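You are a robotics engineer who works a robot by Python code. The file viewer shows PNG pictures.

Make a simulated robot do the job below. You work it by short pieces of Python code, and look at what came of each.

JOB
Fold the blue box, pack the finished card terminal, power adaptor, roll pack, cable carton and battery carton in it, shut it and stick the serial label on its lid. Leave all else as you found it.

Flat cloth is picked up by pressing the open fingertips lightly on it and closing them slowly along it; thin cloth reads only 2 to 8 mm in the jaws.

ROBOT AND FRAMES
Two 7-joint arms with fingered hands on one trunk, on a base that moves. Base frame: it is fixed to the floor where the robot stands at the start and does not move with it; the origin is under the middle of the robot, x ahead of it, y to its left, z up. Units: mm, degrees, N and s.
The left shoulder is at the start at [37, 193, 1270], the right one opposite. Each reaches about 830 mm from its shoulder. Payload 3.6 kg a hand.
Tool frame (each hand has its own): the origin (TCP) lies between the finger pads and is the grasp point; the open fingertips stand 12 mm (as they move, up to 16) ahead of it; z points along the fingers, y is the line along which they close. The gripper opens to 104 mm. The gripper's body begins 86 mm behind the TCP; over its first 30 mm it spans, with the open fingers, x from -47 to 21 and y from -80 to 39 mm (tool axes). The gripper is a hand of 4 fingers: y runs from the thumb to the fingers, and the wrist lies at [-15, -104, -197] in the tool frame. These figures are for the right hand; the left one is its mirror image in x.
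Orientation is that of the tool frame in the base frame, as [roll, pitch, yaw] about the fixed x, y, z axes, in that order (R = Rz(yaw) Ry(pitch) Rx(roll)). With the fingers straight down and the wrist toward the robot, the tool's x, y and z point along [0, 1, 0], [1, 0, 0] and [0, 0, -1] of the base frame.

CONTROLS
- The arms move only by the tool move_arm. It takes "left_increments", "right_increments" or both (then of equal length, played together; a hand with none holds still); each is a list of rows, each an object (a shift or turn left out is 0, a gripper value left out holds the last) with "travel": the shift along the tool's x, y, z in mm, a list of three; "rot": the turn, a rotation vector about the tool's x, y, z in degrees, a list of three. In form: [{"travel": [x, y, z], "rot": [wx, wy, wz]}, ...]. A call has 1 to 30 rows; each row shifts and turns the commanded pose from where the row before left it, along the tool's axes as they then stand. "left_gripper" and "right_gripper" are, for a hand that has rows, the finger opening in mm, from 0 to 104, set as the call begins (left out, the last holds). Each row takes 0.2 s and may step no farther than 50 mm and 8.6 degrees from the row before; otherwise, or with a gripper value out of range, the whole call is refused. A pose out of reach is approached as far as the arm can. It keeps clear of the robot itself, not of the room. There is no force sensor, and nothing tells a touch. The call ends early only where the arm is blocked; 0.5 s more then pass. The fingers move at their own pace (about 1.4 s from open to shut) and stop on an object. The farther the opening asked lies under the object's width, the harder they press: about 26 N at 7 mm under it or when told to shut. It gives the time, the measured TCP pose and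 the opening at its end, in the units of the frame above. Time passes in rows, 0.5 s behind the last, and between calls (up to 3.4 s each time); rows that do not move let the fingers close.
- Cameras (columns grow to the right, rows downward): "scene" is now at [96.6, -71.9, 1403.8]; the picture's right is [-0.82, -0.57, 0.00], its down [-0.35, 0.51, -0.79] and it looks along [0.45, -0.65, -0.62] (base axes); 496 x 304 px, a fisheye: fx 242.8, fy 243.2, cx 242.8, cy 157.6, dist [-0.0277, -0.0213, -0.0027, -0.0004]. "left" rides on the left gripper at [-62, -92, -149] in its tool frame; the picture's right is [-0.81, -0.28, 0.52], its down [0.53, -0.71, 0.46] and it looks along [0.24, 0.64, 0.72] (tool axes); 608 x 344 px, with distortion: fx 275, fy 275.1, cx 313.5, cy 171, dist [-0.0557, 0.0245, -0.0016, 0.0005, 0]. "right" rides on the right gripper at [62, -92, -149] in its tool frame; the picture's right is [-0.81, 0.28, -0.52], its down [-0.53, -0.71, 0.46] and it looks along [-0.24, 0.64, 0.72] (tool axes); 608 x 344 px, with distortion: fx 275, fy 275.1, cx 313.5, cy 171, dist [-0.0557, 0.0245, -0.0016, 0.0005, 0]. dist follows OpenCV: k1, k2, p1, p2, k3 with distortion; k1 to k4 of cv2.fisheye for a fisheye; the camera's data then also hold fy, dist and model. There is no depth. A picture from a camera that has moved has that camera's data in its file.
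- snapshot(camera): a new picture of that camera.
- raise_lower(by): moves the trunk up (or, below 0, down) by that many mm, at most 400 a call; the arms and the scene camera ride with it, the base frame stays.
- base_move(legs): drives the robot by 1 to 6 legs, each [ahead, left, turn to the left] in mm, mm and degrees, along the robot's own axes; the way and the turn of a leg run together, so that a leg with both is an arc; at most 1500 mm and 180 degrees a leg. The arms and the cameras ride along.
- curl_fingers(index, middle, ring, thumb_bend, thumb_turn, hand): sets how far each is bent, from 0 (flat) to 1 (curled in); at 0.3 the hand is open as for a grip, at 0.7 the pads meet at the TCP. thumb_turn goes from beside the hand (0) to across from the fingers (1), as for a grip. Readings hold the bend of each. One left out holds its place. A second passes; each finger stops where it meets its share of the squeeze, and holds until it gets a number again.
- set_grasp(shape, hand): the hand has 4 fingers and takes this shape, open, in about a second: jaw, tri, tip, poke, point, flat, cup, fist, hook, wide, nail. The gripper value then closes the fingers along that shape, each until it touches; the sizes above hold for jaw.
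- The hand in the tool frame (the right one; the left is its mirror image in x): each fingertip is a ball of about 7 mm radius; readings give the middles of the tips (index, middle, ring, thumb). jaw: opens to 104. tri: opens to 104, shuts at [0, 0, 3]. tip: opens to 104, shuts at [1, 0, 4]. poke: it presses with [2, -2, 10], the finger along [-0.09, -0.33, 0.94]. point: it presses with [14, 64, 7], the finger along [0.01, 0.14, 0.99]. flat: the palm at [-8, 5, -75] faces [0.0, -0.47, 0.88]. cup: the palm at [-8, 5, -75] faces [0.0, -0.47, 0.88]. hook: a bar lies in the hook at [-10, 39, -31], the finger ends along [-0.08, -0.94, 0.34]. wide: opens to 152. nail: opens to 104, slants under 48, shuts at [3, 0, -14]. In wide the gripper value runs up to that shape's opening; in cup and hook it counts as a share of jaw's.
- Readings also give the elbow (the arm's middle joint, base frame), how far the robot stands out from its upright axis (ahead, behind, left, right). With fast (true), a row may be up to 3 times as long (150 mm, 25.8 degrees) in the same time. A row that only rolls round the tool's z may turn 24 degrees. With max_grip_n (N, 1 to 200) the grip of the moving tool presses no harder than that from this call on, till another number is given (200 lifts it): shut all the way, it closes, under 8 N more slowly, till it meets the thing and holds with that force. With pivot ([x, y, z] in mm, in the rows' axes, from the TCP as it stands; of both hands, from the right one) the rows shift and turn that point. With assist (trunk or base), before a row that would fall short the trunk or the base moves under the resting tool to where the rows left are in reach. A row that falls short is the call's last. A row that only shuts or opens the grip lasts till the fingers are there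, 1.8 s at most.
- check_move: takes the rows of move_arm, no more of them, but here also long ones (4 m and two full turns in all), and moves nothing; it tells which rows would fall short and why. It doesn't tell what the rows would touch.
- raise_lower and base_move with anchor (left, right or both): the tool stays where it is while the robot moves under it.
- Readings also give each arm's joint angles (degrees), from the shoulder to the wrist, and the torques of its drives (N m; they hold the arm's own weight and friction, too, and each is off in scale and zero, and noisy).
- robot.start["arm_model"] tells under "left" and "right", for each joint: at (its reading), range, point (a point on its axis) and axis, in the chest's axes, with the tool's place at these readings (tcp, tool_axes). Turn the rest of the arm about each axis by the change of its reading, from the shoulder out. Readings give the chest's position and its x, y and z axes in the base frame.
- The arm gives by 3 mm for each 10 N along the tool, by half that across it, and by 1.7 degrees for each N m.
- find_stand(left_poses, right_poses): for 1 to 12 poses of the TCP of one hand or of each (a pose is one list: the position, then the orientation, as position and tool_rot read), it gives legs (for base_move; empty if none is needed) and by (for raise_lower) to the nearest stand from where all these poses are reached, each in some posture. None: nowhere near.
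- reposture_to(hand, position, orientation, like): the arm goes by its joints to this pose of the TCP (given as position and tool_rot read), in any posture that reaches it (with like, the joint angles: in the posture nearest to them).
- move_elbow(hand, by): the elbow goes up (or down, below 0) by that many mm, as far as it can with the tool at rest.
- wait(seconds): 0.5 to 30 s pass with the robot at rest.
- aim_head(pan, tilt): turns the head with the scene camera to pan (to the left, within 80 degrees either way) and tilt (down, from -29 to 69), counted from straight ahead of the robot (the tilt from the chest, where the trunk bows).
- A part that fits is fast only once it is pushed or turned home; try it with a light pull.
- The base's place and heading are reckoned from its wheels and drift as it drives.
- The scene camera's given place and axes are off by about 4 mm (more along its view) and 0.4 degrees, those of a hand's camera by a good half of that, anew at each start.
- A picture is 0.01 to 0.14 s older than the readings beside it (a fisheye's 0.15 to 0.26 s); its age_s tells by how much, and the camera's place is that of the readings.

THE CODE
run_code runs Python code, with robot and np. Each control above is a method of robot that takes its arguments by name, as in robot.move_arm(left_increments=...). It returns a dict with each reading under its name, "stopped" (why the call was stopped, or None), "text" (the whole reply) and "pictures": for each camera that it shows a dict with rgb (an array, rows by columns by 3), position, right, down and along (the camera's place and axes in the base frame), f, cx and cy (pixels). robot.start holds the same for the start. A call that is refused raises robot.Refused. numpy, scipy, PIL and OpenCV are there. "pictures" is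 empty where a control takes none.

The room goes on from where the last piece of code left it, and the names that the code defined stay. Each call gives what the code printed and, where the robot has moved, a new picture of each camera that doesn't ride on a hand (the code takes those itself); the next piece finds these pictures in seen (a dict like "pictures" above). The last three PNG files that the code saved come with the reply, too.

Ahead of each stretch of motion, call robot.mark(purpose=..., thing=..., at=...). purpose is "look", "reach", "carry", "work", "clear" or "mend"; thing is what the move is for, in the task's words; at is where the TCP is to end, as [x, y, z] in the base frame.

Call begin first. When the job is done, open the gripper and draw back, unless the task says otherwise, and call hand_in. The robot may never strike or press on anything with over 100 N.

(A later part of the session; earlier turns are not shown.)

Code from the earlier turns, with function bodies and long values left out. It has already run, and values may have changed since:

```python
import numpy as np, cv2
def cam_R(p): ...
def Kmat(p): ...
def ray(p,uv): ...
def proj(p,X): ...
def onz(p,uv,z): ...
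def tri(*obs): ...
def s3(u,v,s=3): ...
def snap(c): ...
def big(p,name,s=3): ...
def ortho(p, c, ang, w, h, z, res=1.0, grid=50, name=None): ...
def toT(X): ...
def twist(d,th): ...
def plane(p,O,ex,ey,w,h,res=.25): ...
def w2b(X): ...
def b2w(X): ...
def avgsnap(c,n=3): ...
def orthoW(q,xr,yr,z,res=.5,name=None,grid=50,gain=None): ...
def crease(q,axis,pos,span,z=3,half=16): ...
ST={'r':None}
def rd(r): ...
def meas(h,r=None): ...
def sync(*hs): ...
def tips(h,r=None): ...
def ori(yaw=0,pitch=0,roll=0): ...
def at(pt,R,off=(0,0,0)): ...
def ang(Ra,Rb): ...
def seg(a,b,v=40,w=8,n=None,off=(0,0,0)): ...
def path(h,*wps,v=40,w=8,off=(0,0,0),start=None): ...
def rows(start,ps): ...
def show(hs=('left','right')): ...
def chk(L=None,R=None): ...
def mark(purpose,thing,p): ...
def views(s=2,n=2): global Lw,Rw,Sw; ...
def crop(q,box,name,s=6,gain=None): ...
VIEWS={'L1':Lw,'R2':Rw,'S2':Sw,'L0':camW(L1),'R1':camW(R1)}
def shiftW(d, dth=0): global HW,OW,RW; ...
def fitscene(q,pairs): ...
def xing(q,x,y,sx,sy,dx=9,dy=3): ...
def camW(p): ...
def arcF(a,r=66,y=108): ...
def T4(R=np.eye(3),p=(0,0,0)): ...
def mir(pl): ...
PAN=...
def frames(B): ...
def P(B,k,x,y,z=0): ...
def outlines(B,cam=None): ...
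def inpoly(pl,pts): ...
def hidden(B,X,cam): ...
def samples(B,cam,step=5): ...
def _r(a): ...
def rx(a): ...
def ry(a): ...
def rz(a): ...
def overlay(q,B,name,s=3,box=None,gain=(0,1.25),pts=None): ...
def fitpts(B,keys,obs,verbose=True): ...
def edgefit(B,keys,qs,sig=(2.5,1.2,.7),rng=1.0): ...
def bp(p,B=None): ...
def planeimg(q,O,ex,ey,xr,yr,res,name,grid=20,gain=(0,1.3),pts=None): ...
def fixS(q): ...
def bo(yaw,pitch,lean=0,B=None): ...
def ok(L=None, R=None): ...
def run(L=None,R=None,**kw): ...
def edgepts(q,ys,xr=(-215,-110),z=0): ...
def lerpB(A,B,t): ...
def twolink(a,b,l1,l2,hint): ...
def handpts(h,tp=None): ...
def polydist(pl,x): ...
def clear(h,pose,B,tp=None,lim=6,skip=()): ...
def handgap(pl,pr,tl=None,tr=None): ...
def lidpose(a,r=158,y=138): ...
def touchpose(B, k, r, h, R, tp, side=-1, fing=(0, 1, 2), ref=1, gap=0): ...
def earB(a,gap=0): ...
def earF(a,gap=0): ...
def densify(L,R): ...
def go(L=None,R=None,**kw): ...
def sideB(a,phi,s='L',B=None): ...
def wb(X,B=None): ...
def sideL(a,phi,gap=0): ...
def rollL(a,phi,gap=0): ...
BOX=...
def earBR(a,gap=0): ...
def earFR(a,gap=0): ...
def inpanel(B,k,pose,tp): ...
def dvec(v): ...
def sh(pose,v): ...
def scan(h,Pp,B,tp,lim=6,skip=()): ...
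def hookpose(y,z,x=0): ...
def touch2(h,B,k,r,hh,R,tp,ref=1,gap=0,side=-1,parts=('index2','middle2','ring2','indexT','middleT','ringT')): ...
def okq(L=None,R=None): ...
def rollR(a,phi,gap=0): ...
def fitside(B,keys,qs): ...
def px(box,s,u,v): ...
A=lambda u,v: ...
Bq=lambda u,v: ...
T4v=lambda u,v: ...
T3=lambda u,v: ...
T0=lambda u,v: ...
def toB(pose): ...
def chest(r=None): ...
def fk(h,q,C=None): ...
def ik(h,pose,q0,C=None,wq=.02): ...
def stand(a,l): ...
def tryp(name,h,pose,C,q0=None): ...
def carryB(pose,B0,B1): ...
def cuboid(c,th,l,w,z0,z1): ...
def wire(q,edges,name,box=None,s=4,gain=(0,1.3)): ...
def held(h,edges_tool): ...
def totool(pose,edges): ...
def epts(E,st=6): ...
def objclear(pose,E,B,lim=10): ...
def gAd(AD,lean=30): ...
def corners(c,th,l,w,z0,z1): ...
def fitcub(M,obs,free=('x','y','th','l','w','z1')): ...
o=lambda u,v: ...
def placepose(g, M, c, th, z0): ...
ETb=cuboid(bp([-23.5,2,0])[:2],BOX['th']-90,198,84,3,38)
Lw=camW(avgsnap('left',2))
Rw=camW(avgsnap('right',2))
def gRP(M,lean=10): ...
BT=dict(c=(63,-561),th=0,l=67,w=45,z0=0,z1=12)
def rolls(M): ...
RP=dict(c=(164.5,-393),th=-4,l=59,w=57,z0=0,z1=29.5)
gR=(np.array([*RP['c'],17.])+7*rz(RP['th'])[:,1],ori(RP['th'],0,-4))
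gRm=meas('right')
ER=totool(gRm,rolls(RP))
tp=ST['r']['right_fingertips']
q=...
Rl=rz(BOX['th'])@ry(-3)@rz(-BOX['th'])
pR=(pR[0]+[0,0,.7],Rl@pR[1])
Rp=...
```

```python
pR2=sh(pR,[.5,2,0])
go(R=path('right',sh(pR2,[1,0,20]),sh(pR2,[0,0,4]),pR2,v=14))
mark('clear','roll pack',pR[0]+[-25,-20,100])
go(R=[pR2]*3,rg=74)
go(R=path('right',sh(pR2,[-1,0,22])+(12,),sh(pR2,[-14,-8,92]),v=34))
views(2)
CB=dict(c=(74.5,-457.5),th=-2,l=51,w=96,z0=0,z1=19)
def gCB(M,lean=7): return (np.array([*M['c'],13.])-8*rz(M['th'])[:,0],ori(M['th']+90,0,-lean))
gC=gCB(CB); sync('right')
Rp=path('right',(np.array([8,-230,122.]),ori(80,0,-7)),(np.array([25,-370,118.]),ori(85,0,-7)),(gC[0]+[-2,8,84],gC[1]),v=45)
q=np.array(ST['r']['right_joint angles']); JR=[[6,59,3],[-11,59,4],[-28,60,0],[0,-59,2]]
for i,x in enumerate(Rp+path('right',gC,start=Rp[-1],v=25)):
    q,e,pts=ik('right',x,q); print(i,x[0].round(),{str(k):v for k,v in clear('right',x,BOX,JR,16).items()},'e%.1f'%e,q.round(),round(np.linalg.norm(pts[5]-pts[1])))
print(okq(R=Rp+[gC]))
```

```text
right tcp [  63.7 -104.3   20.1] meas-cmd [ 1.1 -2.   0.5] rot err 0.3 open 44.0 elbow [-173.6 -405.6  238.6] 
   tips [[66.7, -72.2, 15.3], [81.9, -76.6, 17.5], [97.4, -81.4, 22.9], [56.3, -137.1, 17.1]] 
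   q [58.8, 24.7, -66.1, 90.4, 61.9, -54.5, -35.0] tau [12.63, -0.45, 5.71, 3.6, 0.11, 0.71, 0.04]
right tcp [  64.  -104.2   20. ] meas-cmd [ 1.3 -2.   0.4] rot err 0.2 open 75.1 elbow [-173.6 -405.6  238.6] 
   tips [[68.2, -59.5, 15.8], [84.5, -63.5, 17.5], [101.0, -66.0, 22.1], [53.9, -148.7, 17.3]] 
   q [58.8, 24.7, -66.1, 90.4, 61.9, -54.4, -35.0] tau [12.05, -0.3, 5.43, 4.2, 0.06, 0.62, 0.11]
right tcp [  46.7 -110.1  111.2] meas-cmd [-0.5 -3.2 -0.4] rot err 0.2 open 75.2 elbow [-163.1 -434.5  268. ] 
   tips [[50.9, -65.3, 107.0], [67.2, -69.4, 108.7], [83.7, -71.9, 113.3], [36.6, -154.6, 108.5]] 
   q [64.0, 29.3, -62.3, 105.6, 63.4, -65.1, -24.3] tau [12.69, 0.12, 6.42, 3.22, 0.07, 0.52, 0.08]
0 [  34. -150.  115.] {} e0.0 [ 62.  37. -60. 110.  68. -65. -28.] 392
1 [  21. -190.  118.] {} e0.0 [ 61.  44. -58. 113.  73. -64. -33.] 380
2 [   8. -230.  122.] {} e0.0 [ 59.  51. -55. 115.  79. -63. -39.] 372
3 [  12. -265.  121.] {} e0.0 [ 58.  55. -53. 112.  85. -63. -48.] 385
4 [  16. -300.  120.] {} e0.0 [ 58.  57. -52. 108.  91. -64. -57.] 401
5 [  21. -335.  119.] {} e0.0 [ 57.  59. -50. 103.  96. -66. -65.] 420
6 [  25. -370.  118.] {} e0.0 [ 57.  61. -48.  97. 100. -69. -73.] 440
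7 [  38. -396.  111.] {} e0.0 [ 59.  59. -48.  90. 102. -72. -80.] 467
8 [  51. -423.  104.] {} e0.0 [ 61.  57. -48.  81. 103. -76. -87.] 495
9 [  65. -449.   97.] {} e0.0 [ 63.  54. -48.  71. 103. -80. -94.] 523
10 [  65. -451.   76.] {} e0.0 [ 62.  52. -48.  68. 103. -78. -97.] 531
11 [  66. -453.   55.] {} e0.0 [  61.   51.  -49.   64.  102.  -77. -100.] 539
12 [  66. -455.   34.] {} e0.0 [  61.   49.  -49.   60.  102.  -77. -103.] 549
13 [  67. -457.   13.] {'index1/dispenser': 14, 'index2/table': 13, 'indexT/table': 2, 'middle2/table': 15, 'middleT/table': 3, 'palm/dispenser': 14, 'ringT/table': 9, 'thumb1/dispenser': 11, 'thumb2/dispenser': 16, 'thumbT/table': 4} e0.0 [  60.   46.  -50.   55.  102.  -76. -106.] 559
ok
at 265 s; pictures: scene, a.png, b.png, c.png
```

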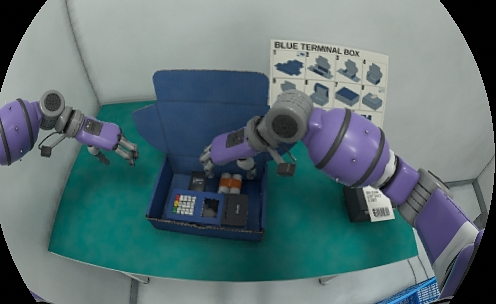

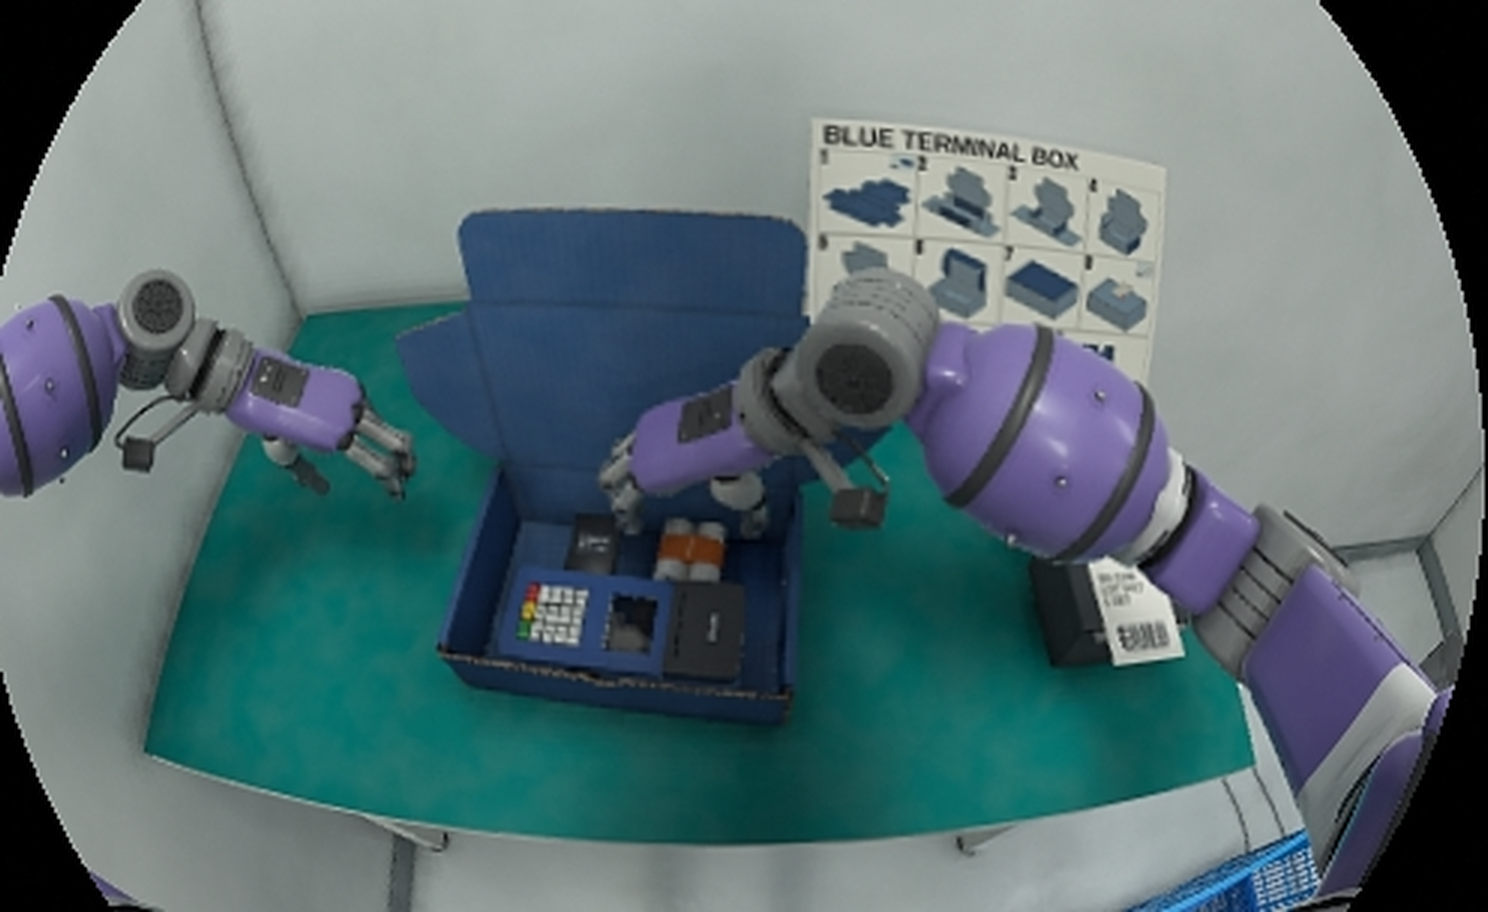

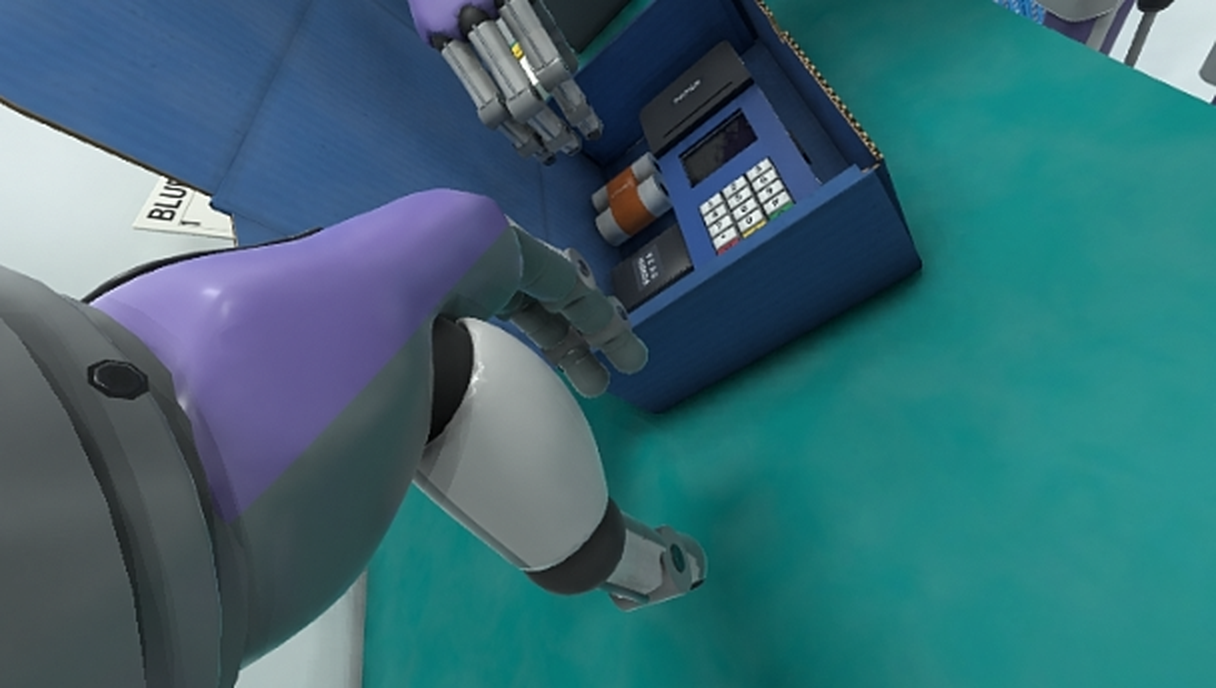

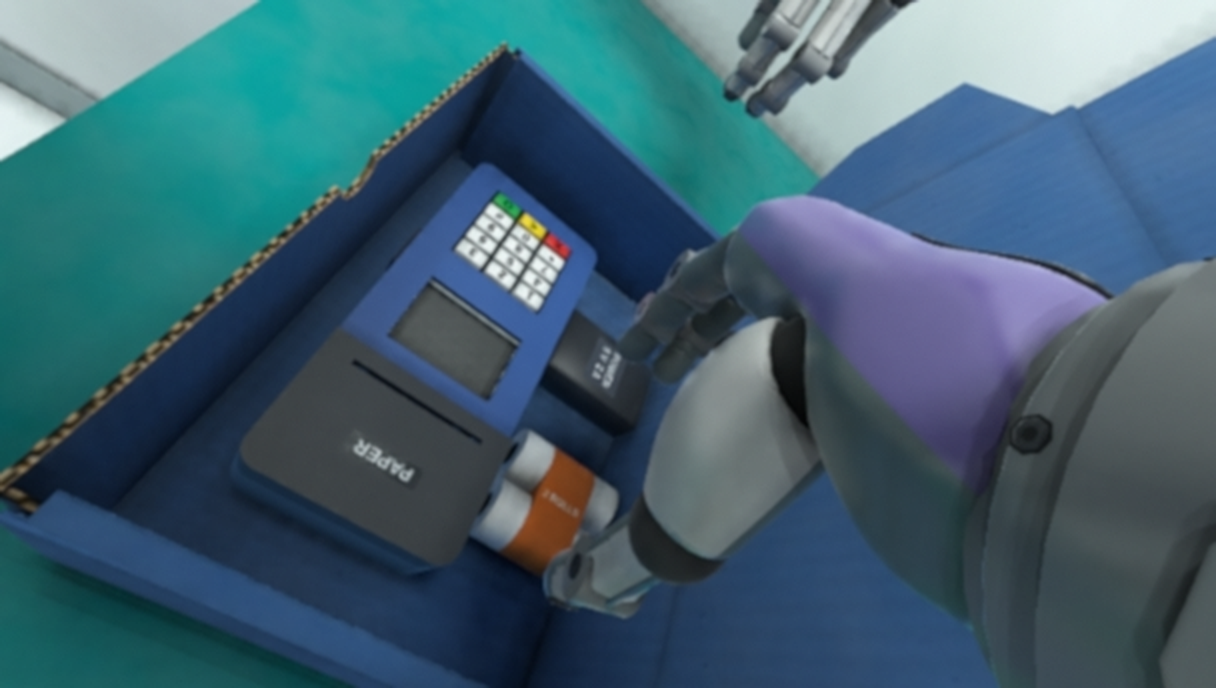

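```python
mark('reach','cable carton',gC[0])
go(R=Rp+path('right',(gC[0]+[0,2,46],gC[1]),start=Rp[-1],v=25),rg=104)
views(2,3); VIEWS['R10']=Rw
wire(Rw,cuboid(**CB)+cuboid(**BT),'b.png')
```

```text
right tcp [  66.5 -454.3   58.2] meas-cmd [-0.   0.9 -0.8] rot err 0.3 open 98.4 elbow [-226.8 -522.   308.5] 
   tips [[63.6, -397.1, 54.5], [80.1, -395.7, 55.4], [95.8, -395.4, 61.8], [63.2, -513.1, 55.7]] 
   q [61.7, 50.7, -48.5, 64.6, 102.4, -77.8, -99.0] tau [11.67, 8.08, 5.4, 2.28, 0.37, 0.05, 0.15]
at 268 s; pictures: scene, a.png, c.png, b.png
```

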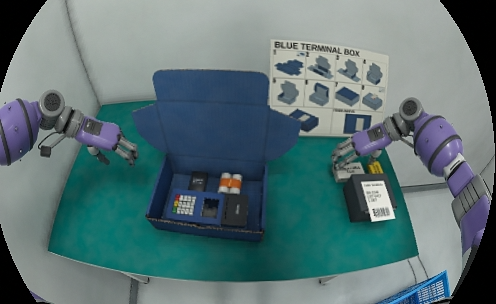

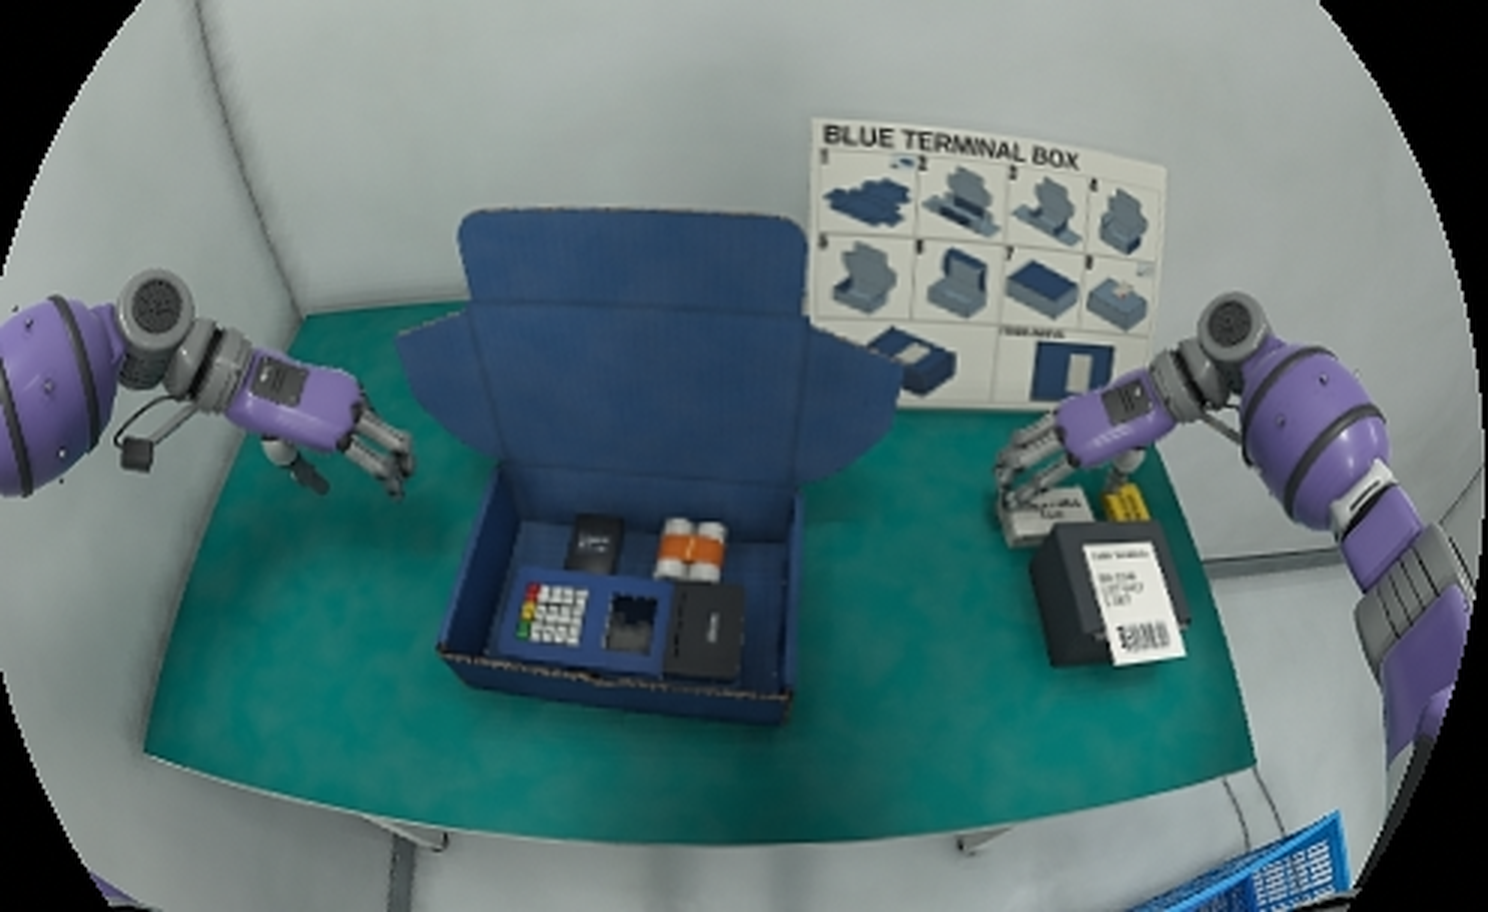

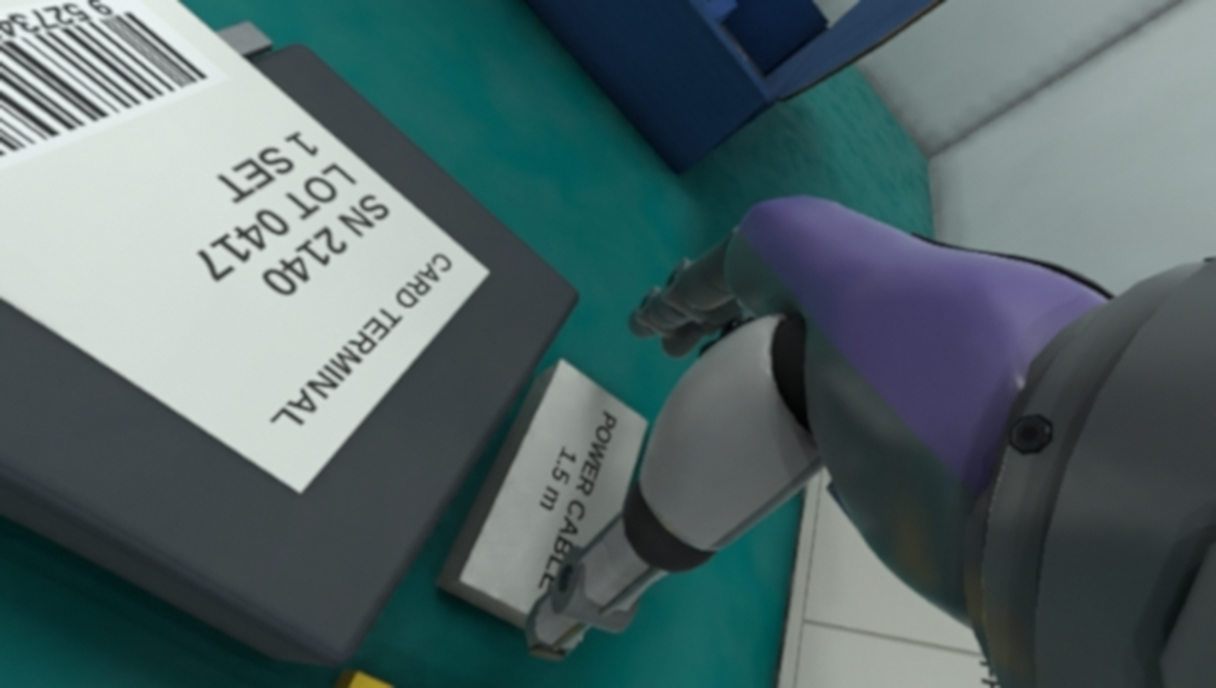

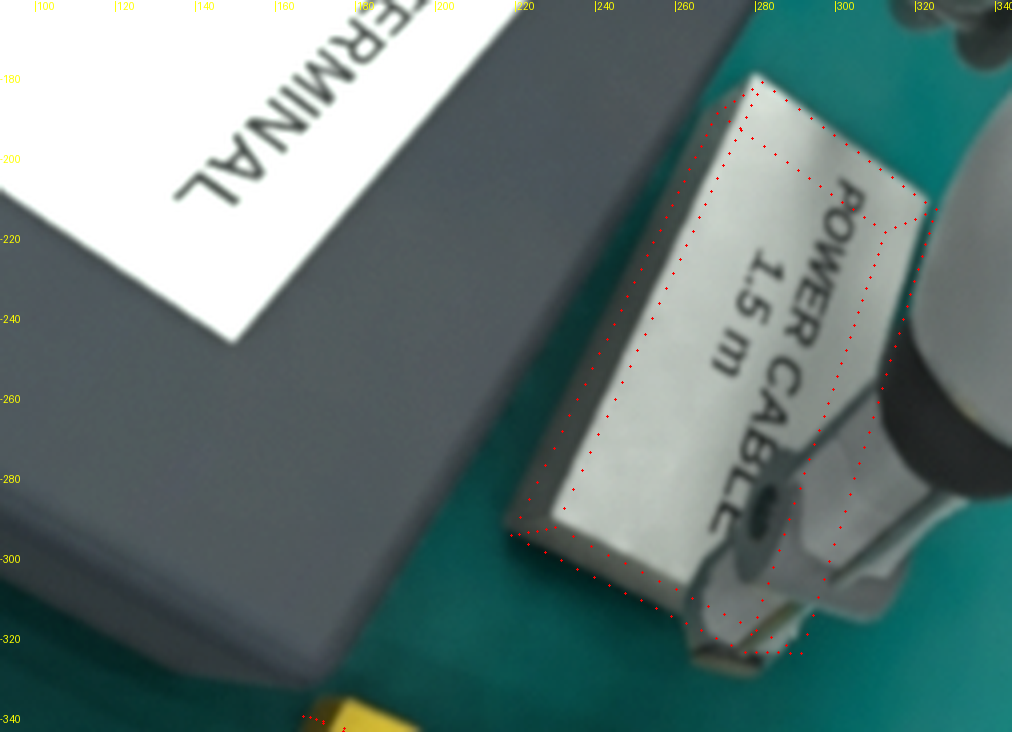

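```python
CB=dict(c=(73.2,-456.7),th=-2,l=51,w=95.5,z0=0,z1=19)
gC=(np.array([66.5,-457.0,13.5]),gC[1])
run(R=path('right',(gC[0]+[0,0,24],gC[1]),gC+(9,),v=20))
go(R=[gC]*6,rg=0); print(ST['r']['right_fingertips'])
gCm=meas('right'); EC=totool(gCm,cuboid(**CB))
mark('carry','cable carton',bp([45,-8,44]))
go(R=path('right',(gC[0]+[1,0,12],gC[1],8),(gC[0]+[2,10,70],gC[1],28))); print(ST['r']['right_fingertips'])
views(2); wire(Rw,held('right',EC),'b.png')
```

```text
right tcp [  68.4 -456.5   13.7] meas-cmd [1.9 0.5 0.2] rot err 0.3 open 103.1 elbow [-216.9 -504.6  294.4] 
   tips [[65.5, -399.2, 9.9], [82.0, -397.9, 10.8], [97.8, -397.5, 17.2], [65.5, -516.3, 12.7]] 
   q [61.1, 46.2, -50.9, 55.0, 102.6, -75.3, -106.2] tau [12.11, 7.31, 4.74, 2.43, 0.38, -0.09, 0.1]
right tcp [  68.8 -457.1   15.5] meas-cmd [ 2.3 -0.1  2. ] rot err 0.1 open 93.7 elbow [-220.1 -506.3  295.9] 
   tips [[66.6, -404.9, 10.5], [82.0, -408.7, 13.6], [98.6, -408.8, 18.6], [67.2, -513.9, 13.8]] 
   q [61.2, 46.3, -50.9, 55.0, 102.7, -75.5, -106.2] tau [11.59, 5.59, 4.49, 1.92, 0.4, -0.09, 0.06]
[[4.7, 52.1, 4.6], [-11.1, 48.8, 3.4], [-28.2, 49.3, 0.4], [-0.3, -56.8, 1.7]]
right tcp [  70.3 -445.4   84.3] meas-cmd [1.8 1.6 0.8] rot err 0.3 open 93.9 elbow [-228.1 -527.4  317.1] 
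   tips [[68.2, -393.2, 79.1], [85.0, -397.5, 81.4], [100.2, -397.3, 87.4], [68.6, -502.2, 82.7]] 
   q [63.4, 52.0, -48.8, 68.5, 102.5, -78.5, -94.9] tau [12.98, 7.64, 6.57, 2.5, 0.55, -0.07, 0.13]
[[4.7, 52.1, 4.6], [-12.4, 48.5, 4.4], [-28.2, 49.3, 0.4], [-0.3, -56.8, 1.7]]
at 273 s; pictures: scene, a.png, c.png, b.png
```

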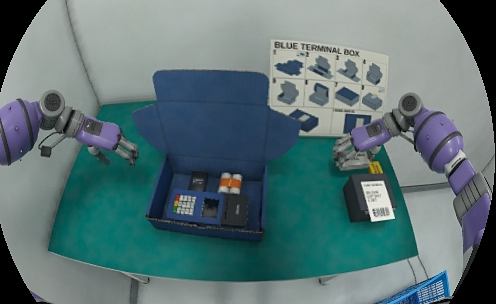

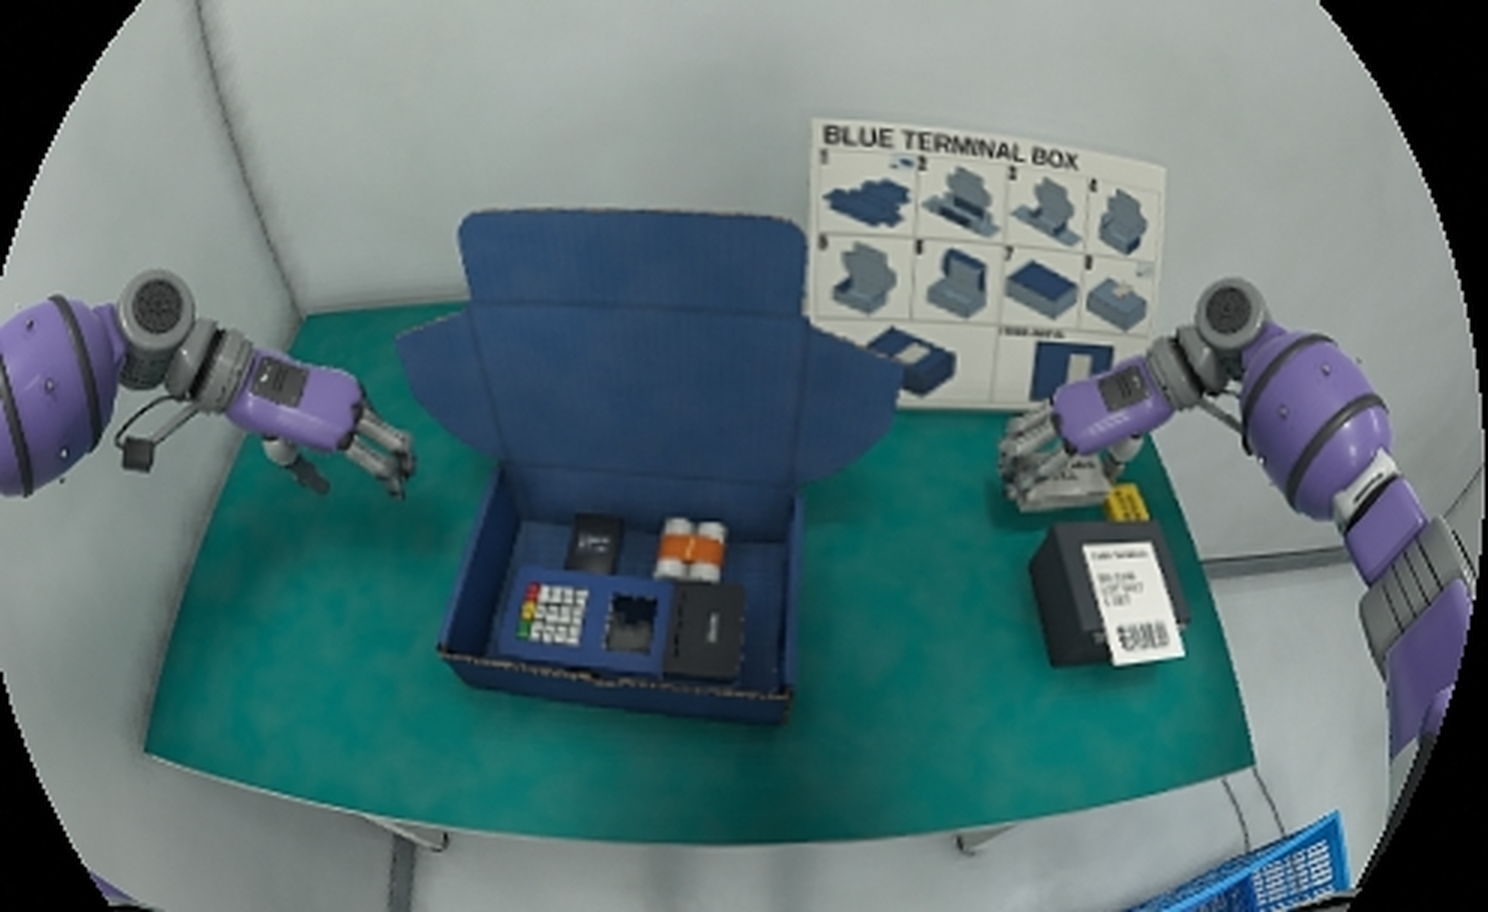

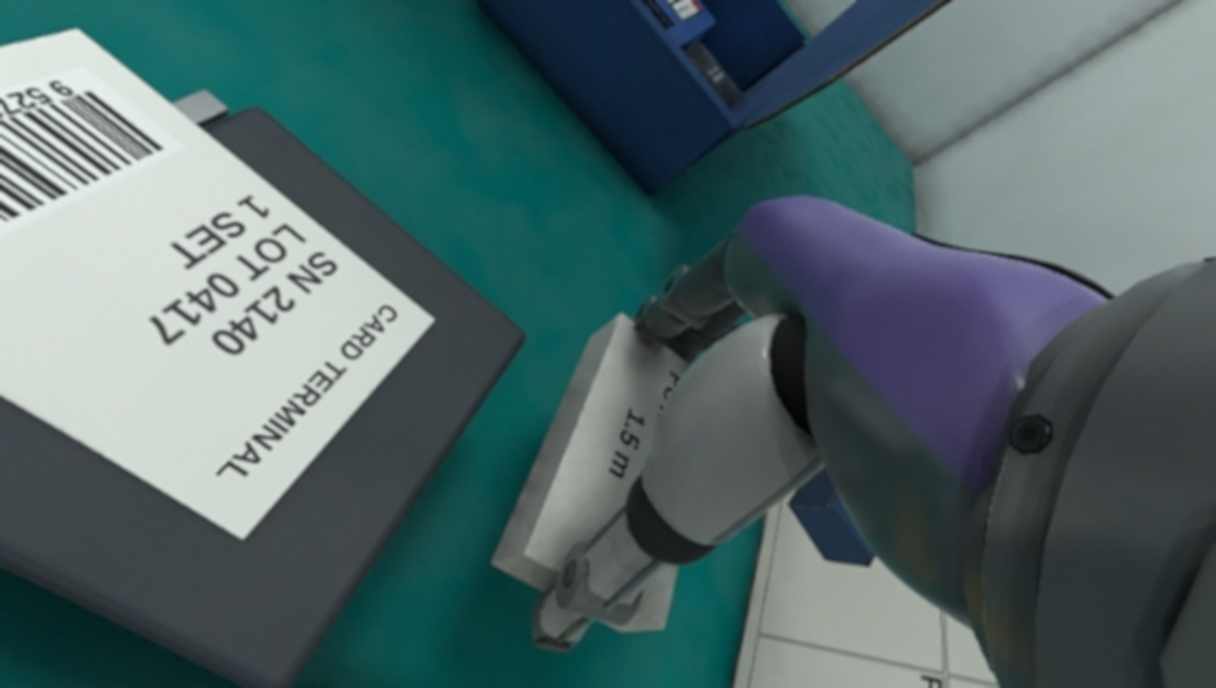

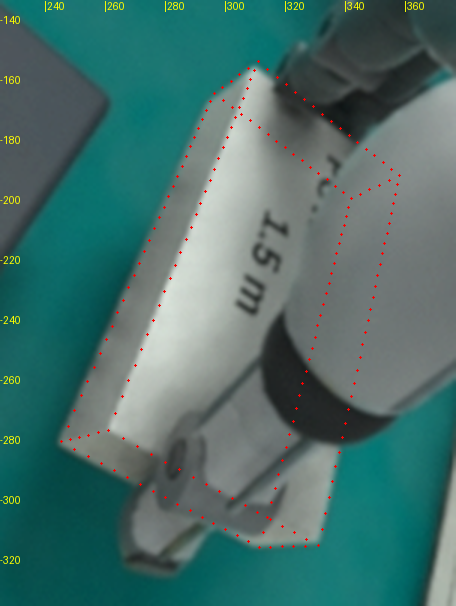

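```python
sync('right'); VIEWS['R11']=Rw
pC=placepose(gCm,CB,bp([51,-8,0]),BOX['th'],31)
Rt=rz(BOX['th'])@rx(-4)@ry(-1)@rz(-BOX['th']); cc=bp([51,-8,31]); pC=(cc+Rt@(pC[0]-cc),Rt@pC[1]); print(wb(pC[0]))
Rp=path('right',(np.array([30,-370,112.]),ori(85,0,-7)),(np.array([10,-270,120.]),ori(81,0,-7)),(bp([16,-110,120]),bo(90,-2,7)),sh(pC,[-6,-8,66]),sh(pC,[0,0,26]),v=42,w=8)
tp=ST['r']['right_fingertips']; q=np.array(ST['r']['right_joint angles'])
for i,x in enumerate(Rp+[pC]):
    q,e,pts=ik('right',x,q); c=clear('right',x,BOX,tp,14); oc=objclear(x,EC,BOX,12)
    fa=np.linspace(pts[4],pts[5],12); F=frames(BOX); dfa=min(polydist(PAN[k][3],(fa-F[k][:3,3])@F[k][:3,:3]).min() for k in ('lid','tuck','DR'))
    if c or oc or dfa<80: print(i,wb(x[0]).round(),oc,{str(k):v for k,v in c.items()},'e%.1f'%e,round(dfa))
print(handgap(meas('left'),pC))
run(R=Rp)
views(2,3)
wire(Lw,held('right',EC)+ETb,'b.png',box=(270,0,440,160),s=6)
```

```text
[46.3 -7.5 46.4]
11 [ 40. -15. 112.] {} {} e0.0 79
12 [46. -7. 72.] {} {'ring2/B': 13, 'ring2/lid': 13, 'ringT/B': 12, 'ringT/lid': 14} e0.0 71
13 [46. -7. 46.] {'B': 11.5} {'ring2/B': 11, 'ringT/B': 9} e0.0 69
(140, np.str_('indexT'), np.str_('index1'))
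right tcp [ 70.4 -72.   73.5] meas-cmd [-0.3 -0.5  1.1] rot err 0.2 open 93.8 elbow [-140.6 -384.7  256. ] 
   tips [[76.8, -21.3, 65.3], [92.6, -27.1, 68.3], [107.5, -30.0, 74.7], [58.8, -127.8, 75.8]] 
   q [65.4, 19.5, -67.0, 93.8, 57.6, -64.1, -24.8] tau [12.41, -0.22, 6.15, 4.11, -0.12, 0.73, 0.11]
at 276 s; pictures: scene, a.png, c.png, b.png
```

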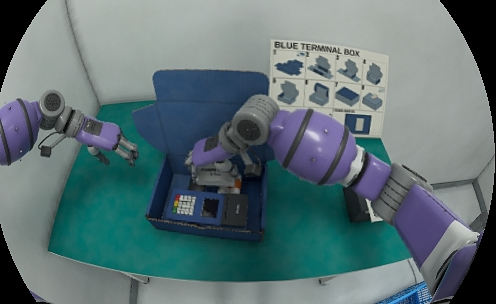

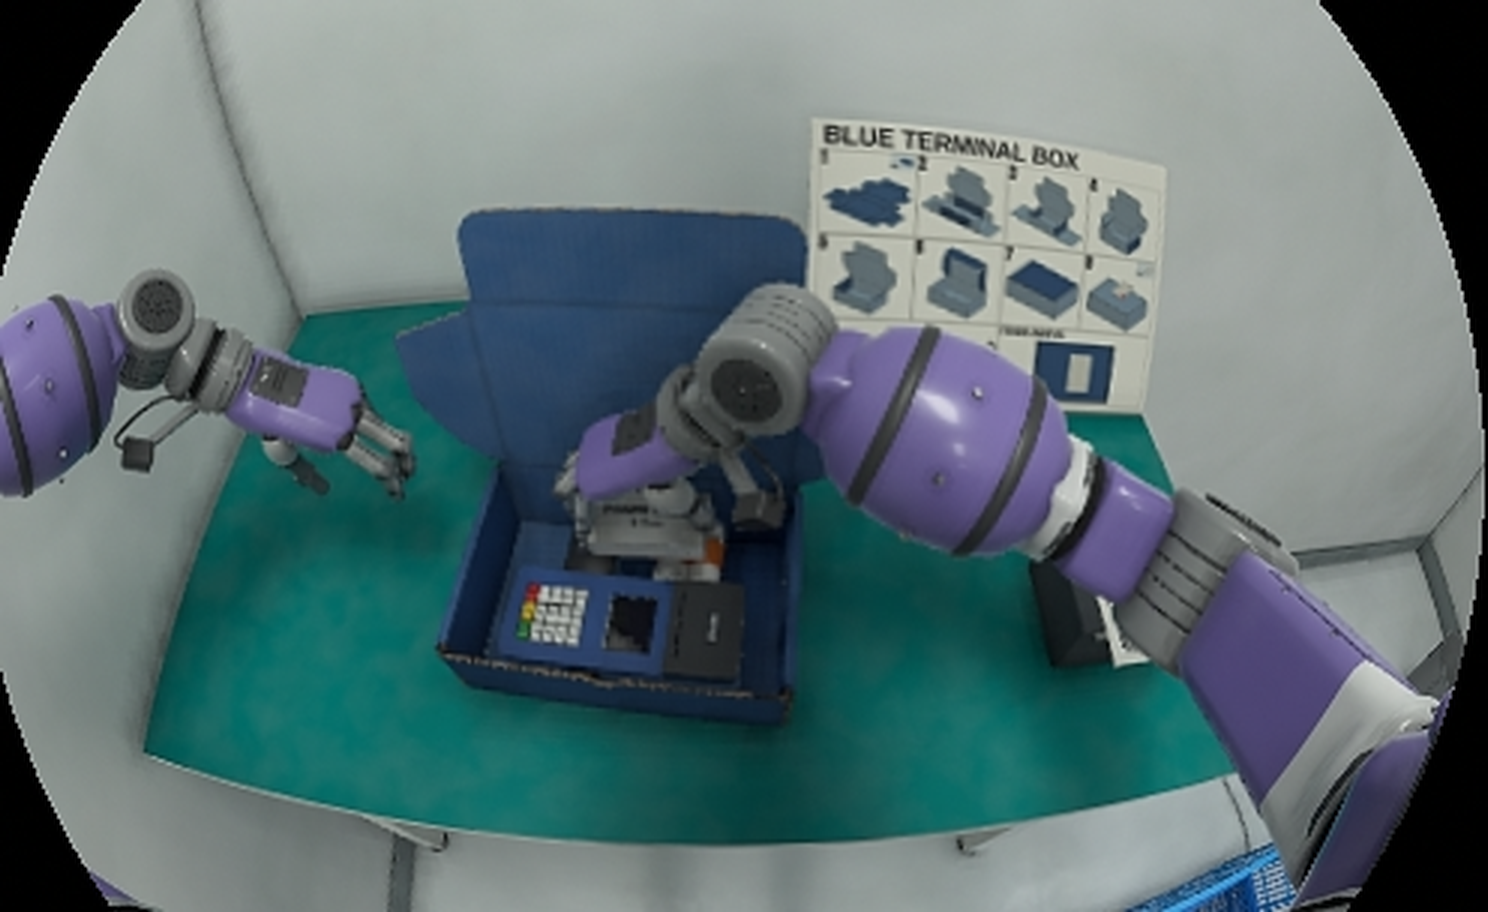

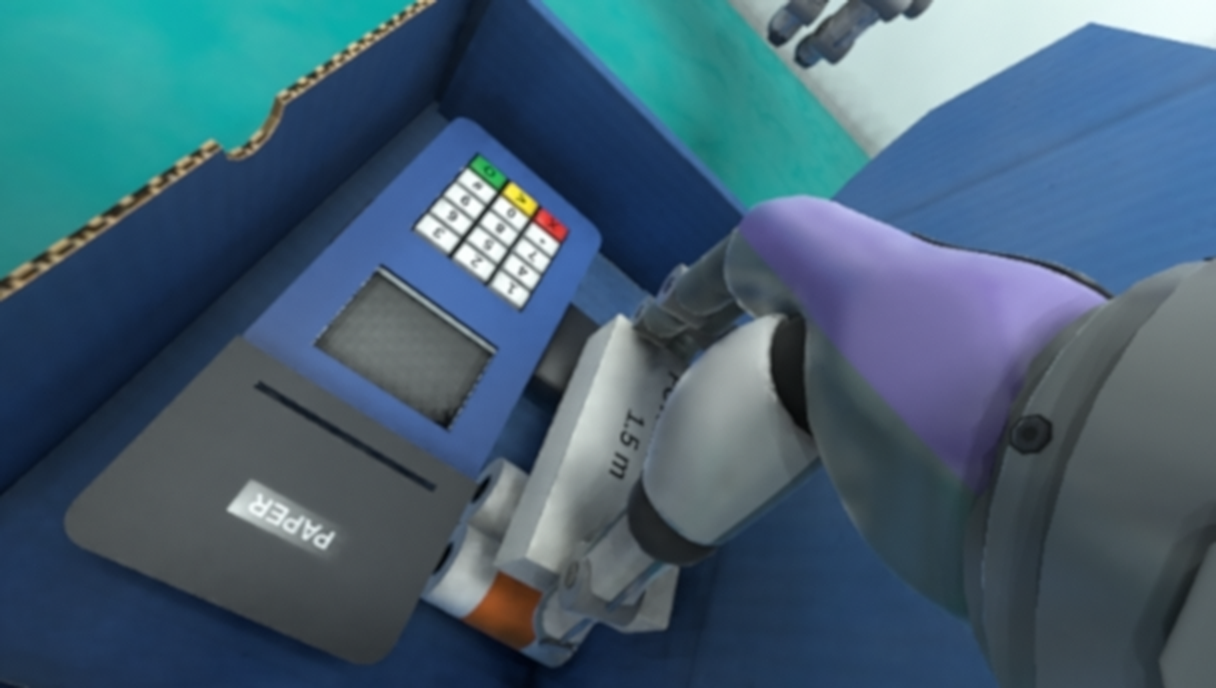

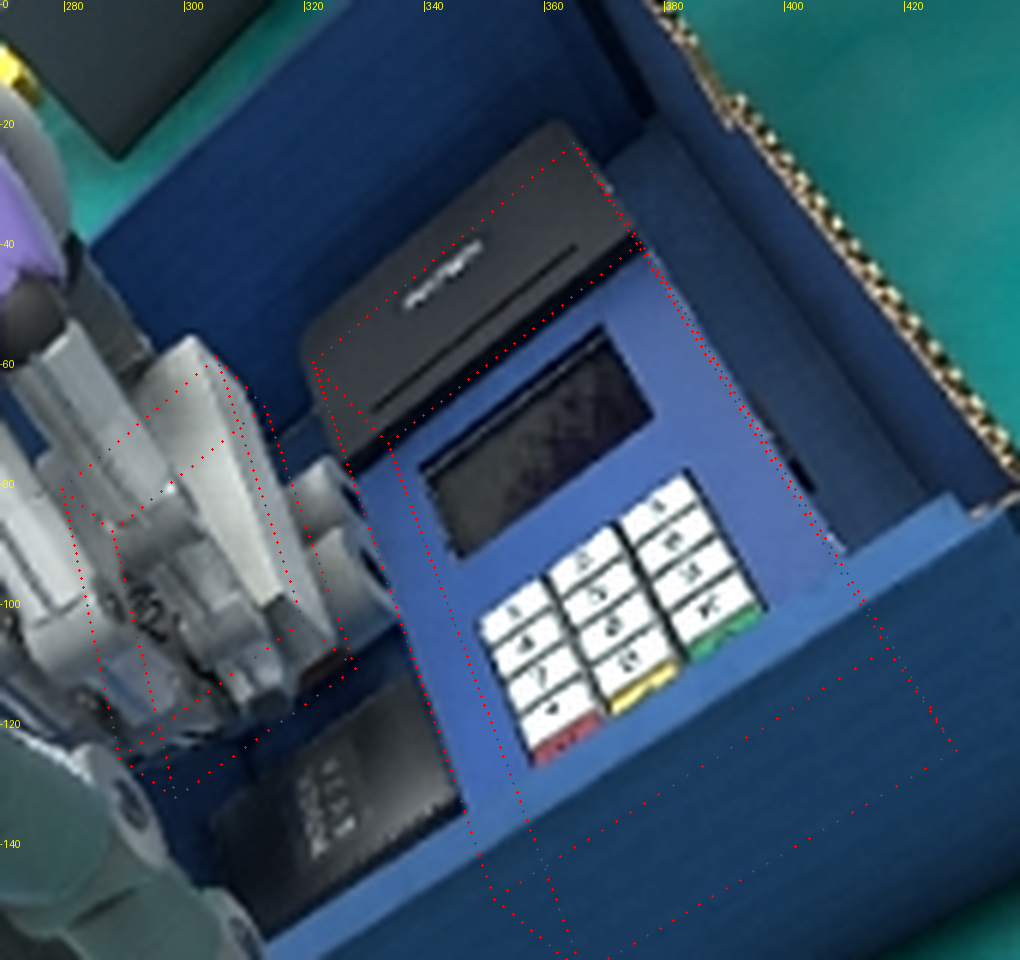

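```python
pC2=sh(pC,[0,0,-1.2])
go(R=path('right',sh(pC2,[0,0,8]),pC2,v=10))
mark('clear','cable carton',pC[0]+[-25,-20,70])
go(R=[pC2]*3,rg=104)
go(R=path('right',sh(pC2,[-1,-1,20])+(12,),sh(pC2,[-20,-10,66]),v=28))
views(2)
BT=dict(c=(62,-561.5),th=0,l=66,w=44,z0=0,z1=13)
wire(VIEWS['R1'],cuboid(**BT),'a.png')
def gBT(M,lean=5): return (np.array([*M['c'],12.])-1.5*rz(M['th'])[:,1],ori(M['th'],0,lean))
gB=gBT(BT); sync('right'); TR=[[8,47,4.5],[-9.6,47,4.5],[-25,-7,-60],[0,-48,3]]
Rp=path('right',(np.array([0,-230,122.]),ori(56,0,-3)),(np.array([15,-420,122.]),ori(22,0,2)),(np.array([48,-555,112.]),ori(3,0,5)),(gB[0]+[0,-3,66],gB[1]),v=45)
q=np.array(ST['r']['right_joint angles'])
for i,x in enumerate(Rp+path('right',gB,start=Rp[-1],v=25)):
    q,e,pts=ik('right',x,q); print(i,x[0].round(),{str(k):v for k,v in clear('right',x,BOX,TR,16).items()},'e%.1f'%e,q.round())
print(okq(R=Rp+[gB]))
```

```text
right tcp [ 69.6 -71.5  46.9] meas-cmd [-1.2 -0.1  1.7] rot err 0.3 open 93.6 elbow [-146.4 -383.4  247.4] 
   tips [[75.9, -20.8, 38.8], [91.5, -26.8, 41.2], [106.6, -29.5, 48.2], [57.3, -127.9, 48.2]] 
   q [63.3, 19.2, -67.8, 91.1, 56.6, -61.1, -26.9] tau [10.76, -0.96, 4.64, 2.88, -0.18, 0.44, 0.07]
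right tcp [ 69.7 -73.2  45.7] meas-cmd [-1.1 -1.8  0.5] rot err 0.2 open 95.1 elbow [-147.8 -383.4  246.6] 
   tips [[76.3, -19.1, 37.7], [93.3, -23.1, 38.5], [107.4, -26.5, 45.8], [56.9, -131.8, 48.1]] 
   q [63.2, 19.2, -67.9, 91.0, 56.5, -61.0, -26.9] tau [12.53, -0.98, 5.47, 3.72, -0.01, 0.51, 0.09]
right tcp [ 46.6 -77.6 110.3] meas-cmd [-2.4 -0.9 -0.9] rot err 0.4 open 96.2 elbow [-143.1 -398.2  265.8] 
   tips [[53.3, -23.5, 102.4], [70.9, -23.8, 104.8], [87.0, -26.2, 111.3], [33.1, -136.1, 113.2]] 
   q [66.3, 22.7, -65.3, 103.8, 57.6, -69.4, -19.0] tau [12.88, -0.32, 6.2, 3.45, 0.02, 0.5, 0.19]
0 [  35. -116.  113.] {} e0.0 [ 63.  30. -62. 111.  57. -69. -15.]
1 [  23. -154.  116.] {} e0.0 [ 60.  38. -59. 116.  58. -67. -11.]
2 [  12. -192.  119.] {} e0.0 [ 57.  45. -56. 120.  59. -65.  -9.]
3 [   0. -230.  122.] {} e0.0 [ 54.  53. -53. 123.  62. -61.  -6.]
4 [   3. -268.  122.] {} e0.0 [ 51.  59. -50. 123.  63. -57.  -4.]
5 [   6. -306.  122.] {} e0.0 [ 49.  64. -48. 122.  65. -54.  -1.]
6 [   9. -344.  122.] {} e0.0 [ 47.  69. -46. 120.  67. -50.   1.]
7 [  12. -382.  122.] {} e0.0 [ 45.  73. -45. 117.  69. -47.   3.]
8 [  15. -420.  122.] {} e0.0 [ 44.  76. -44. 114.  71. -44.   5.]
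9 [  23. -454.  120.] {} e0.0 [ 44.  77. -43. 109.  74. -42.   4.]
10 [  32. -488.  117.] {} e0.0 [ 44.  77. -43. 103.  78. -41.   2.]
11 [  40. -521.  114.] {} e0.0 [ 44.  77. -42.  97.  81. -41.   0.]
12 [  48. -555.  112.] {} e0.0 [ 45.  75. -41.  90.  83. -41.  -2.]
13 [  62. -566.   78.] {} e0.0 [ 46.  70. -43.  83.  80. -40.  -2.]
14 [  62. -565.   56.] {'thumb2/dispenser': 14, 'thumbT/dispenser': 16} e0.0 [ 45.  68. -43.  81.  80. -38.  -4.]
15 [  62. -564.   34.] {'thumb1/dispenser': 16, 'thumb2/dispenser': 13, 'thumbT/dispenser': 15} e0.0 [ 44.  65. -44.  78.  80. -36.  -6.]
16 [  62. -563.   12.] {'index2/table': 13, 'indexT/table': 1, 'middle2/table': 11, 'middleT/table': 0, 'thumb1/dispenser': 8, 'thumb2/dispenser': 12, 'thumbT/dispenser': 14, 'thumbT/table': 2} e0.0 [ 43.  63. -44.  74.  80. -34.  -9.]
ok
at 285 s; pictures: scene, b.png, c.png, a.png
```

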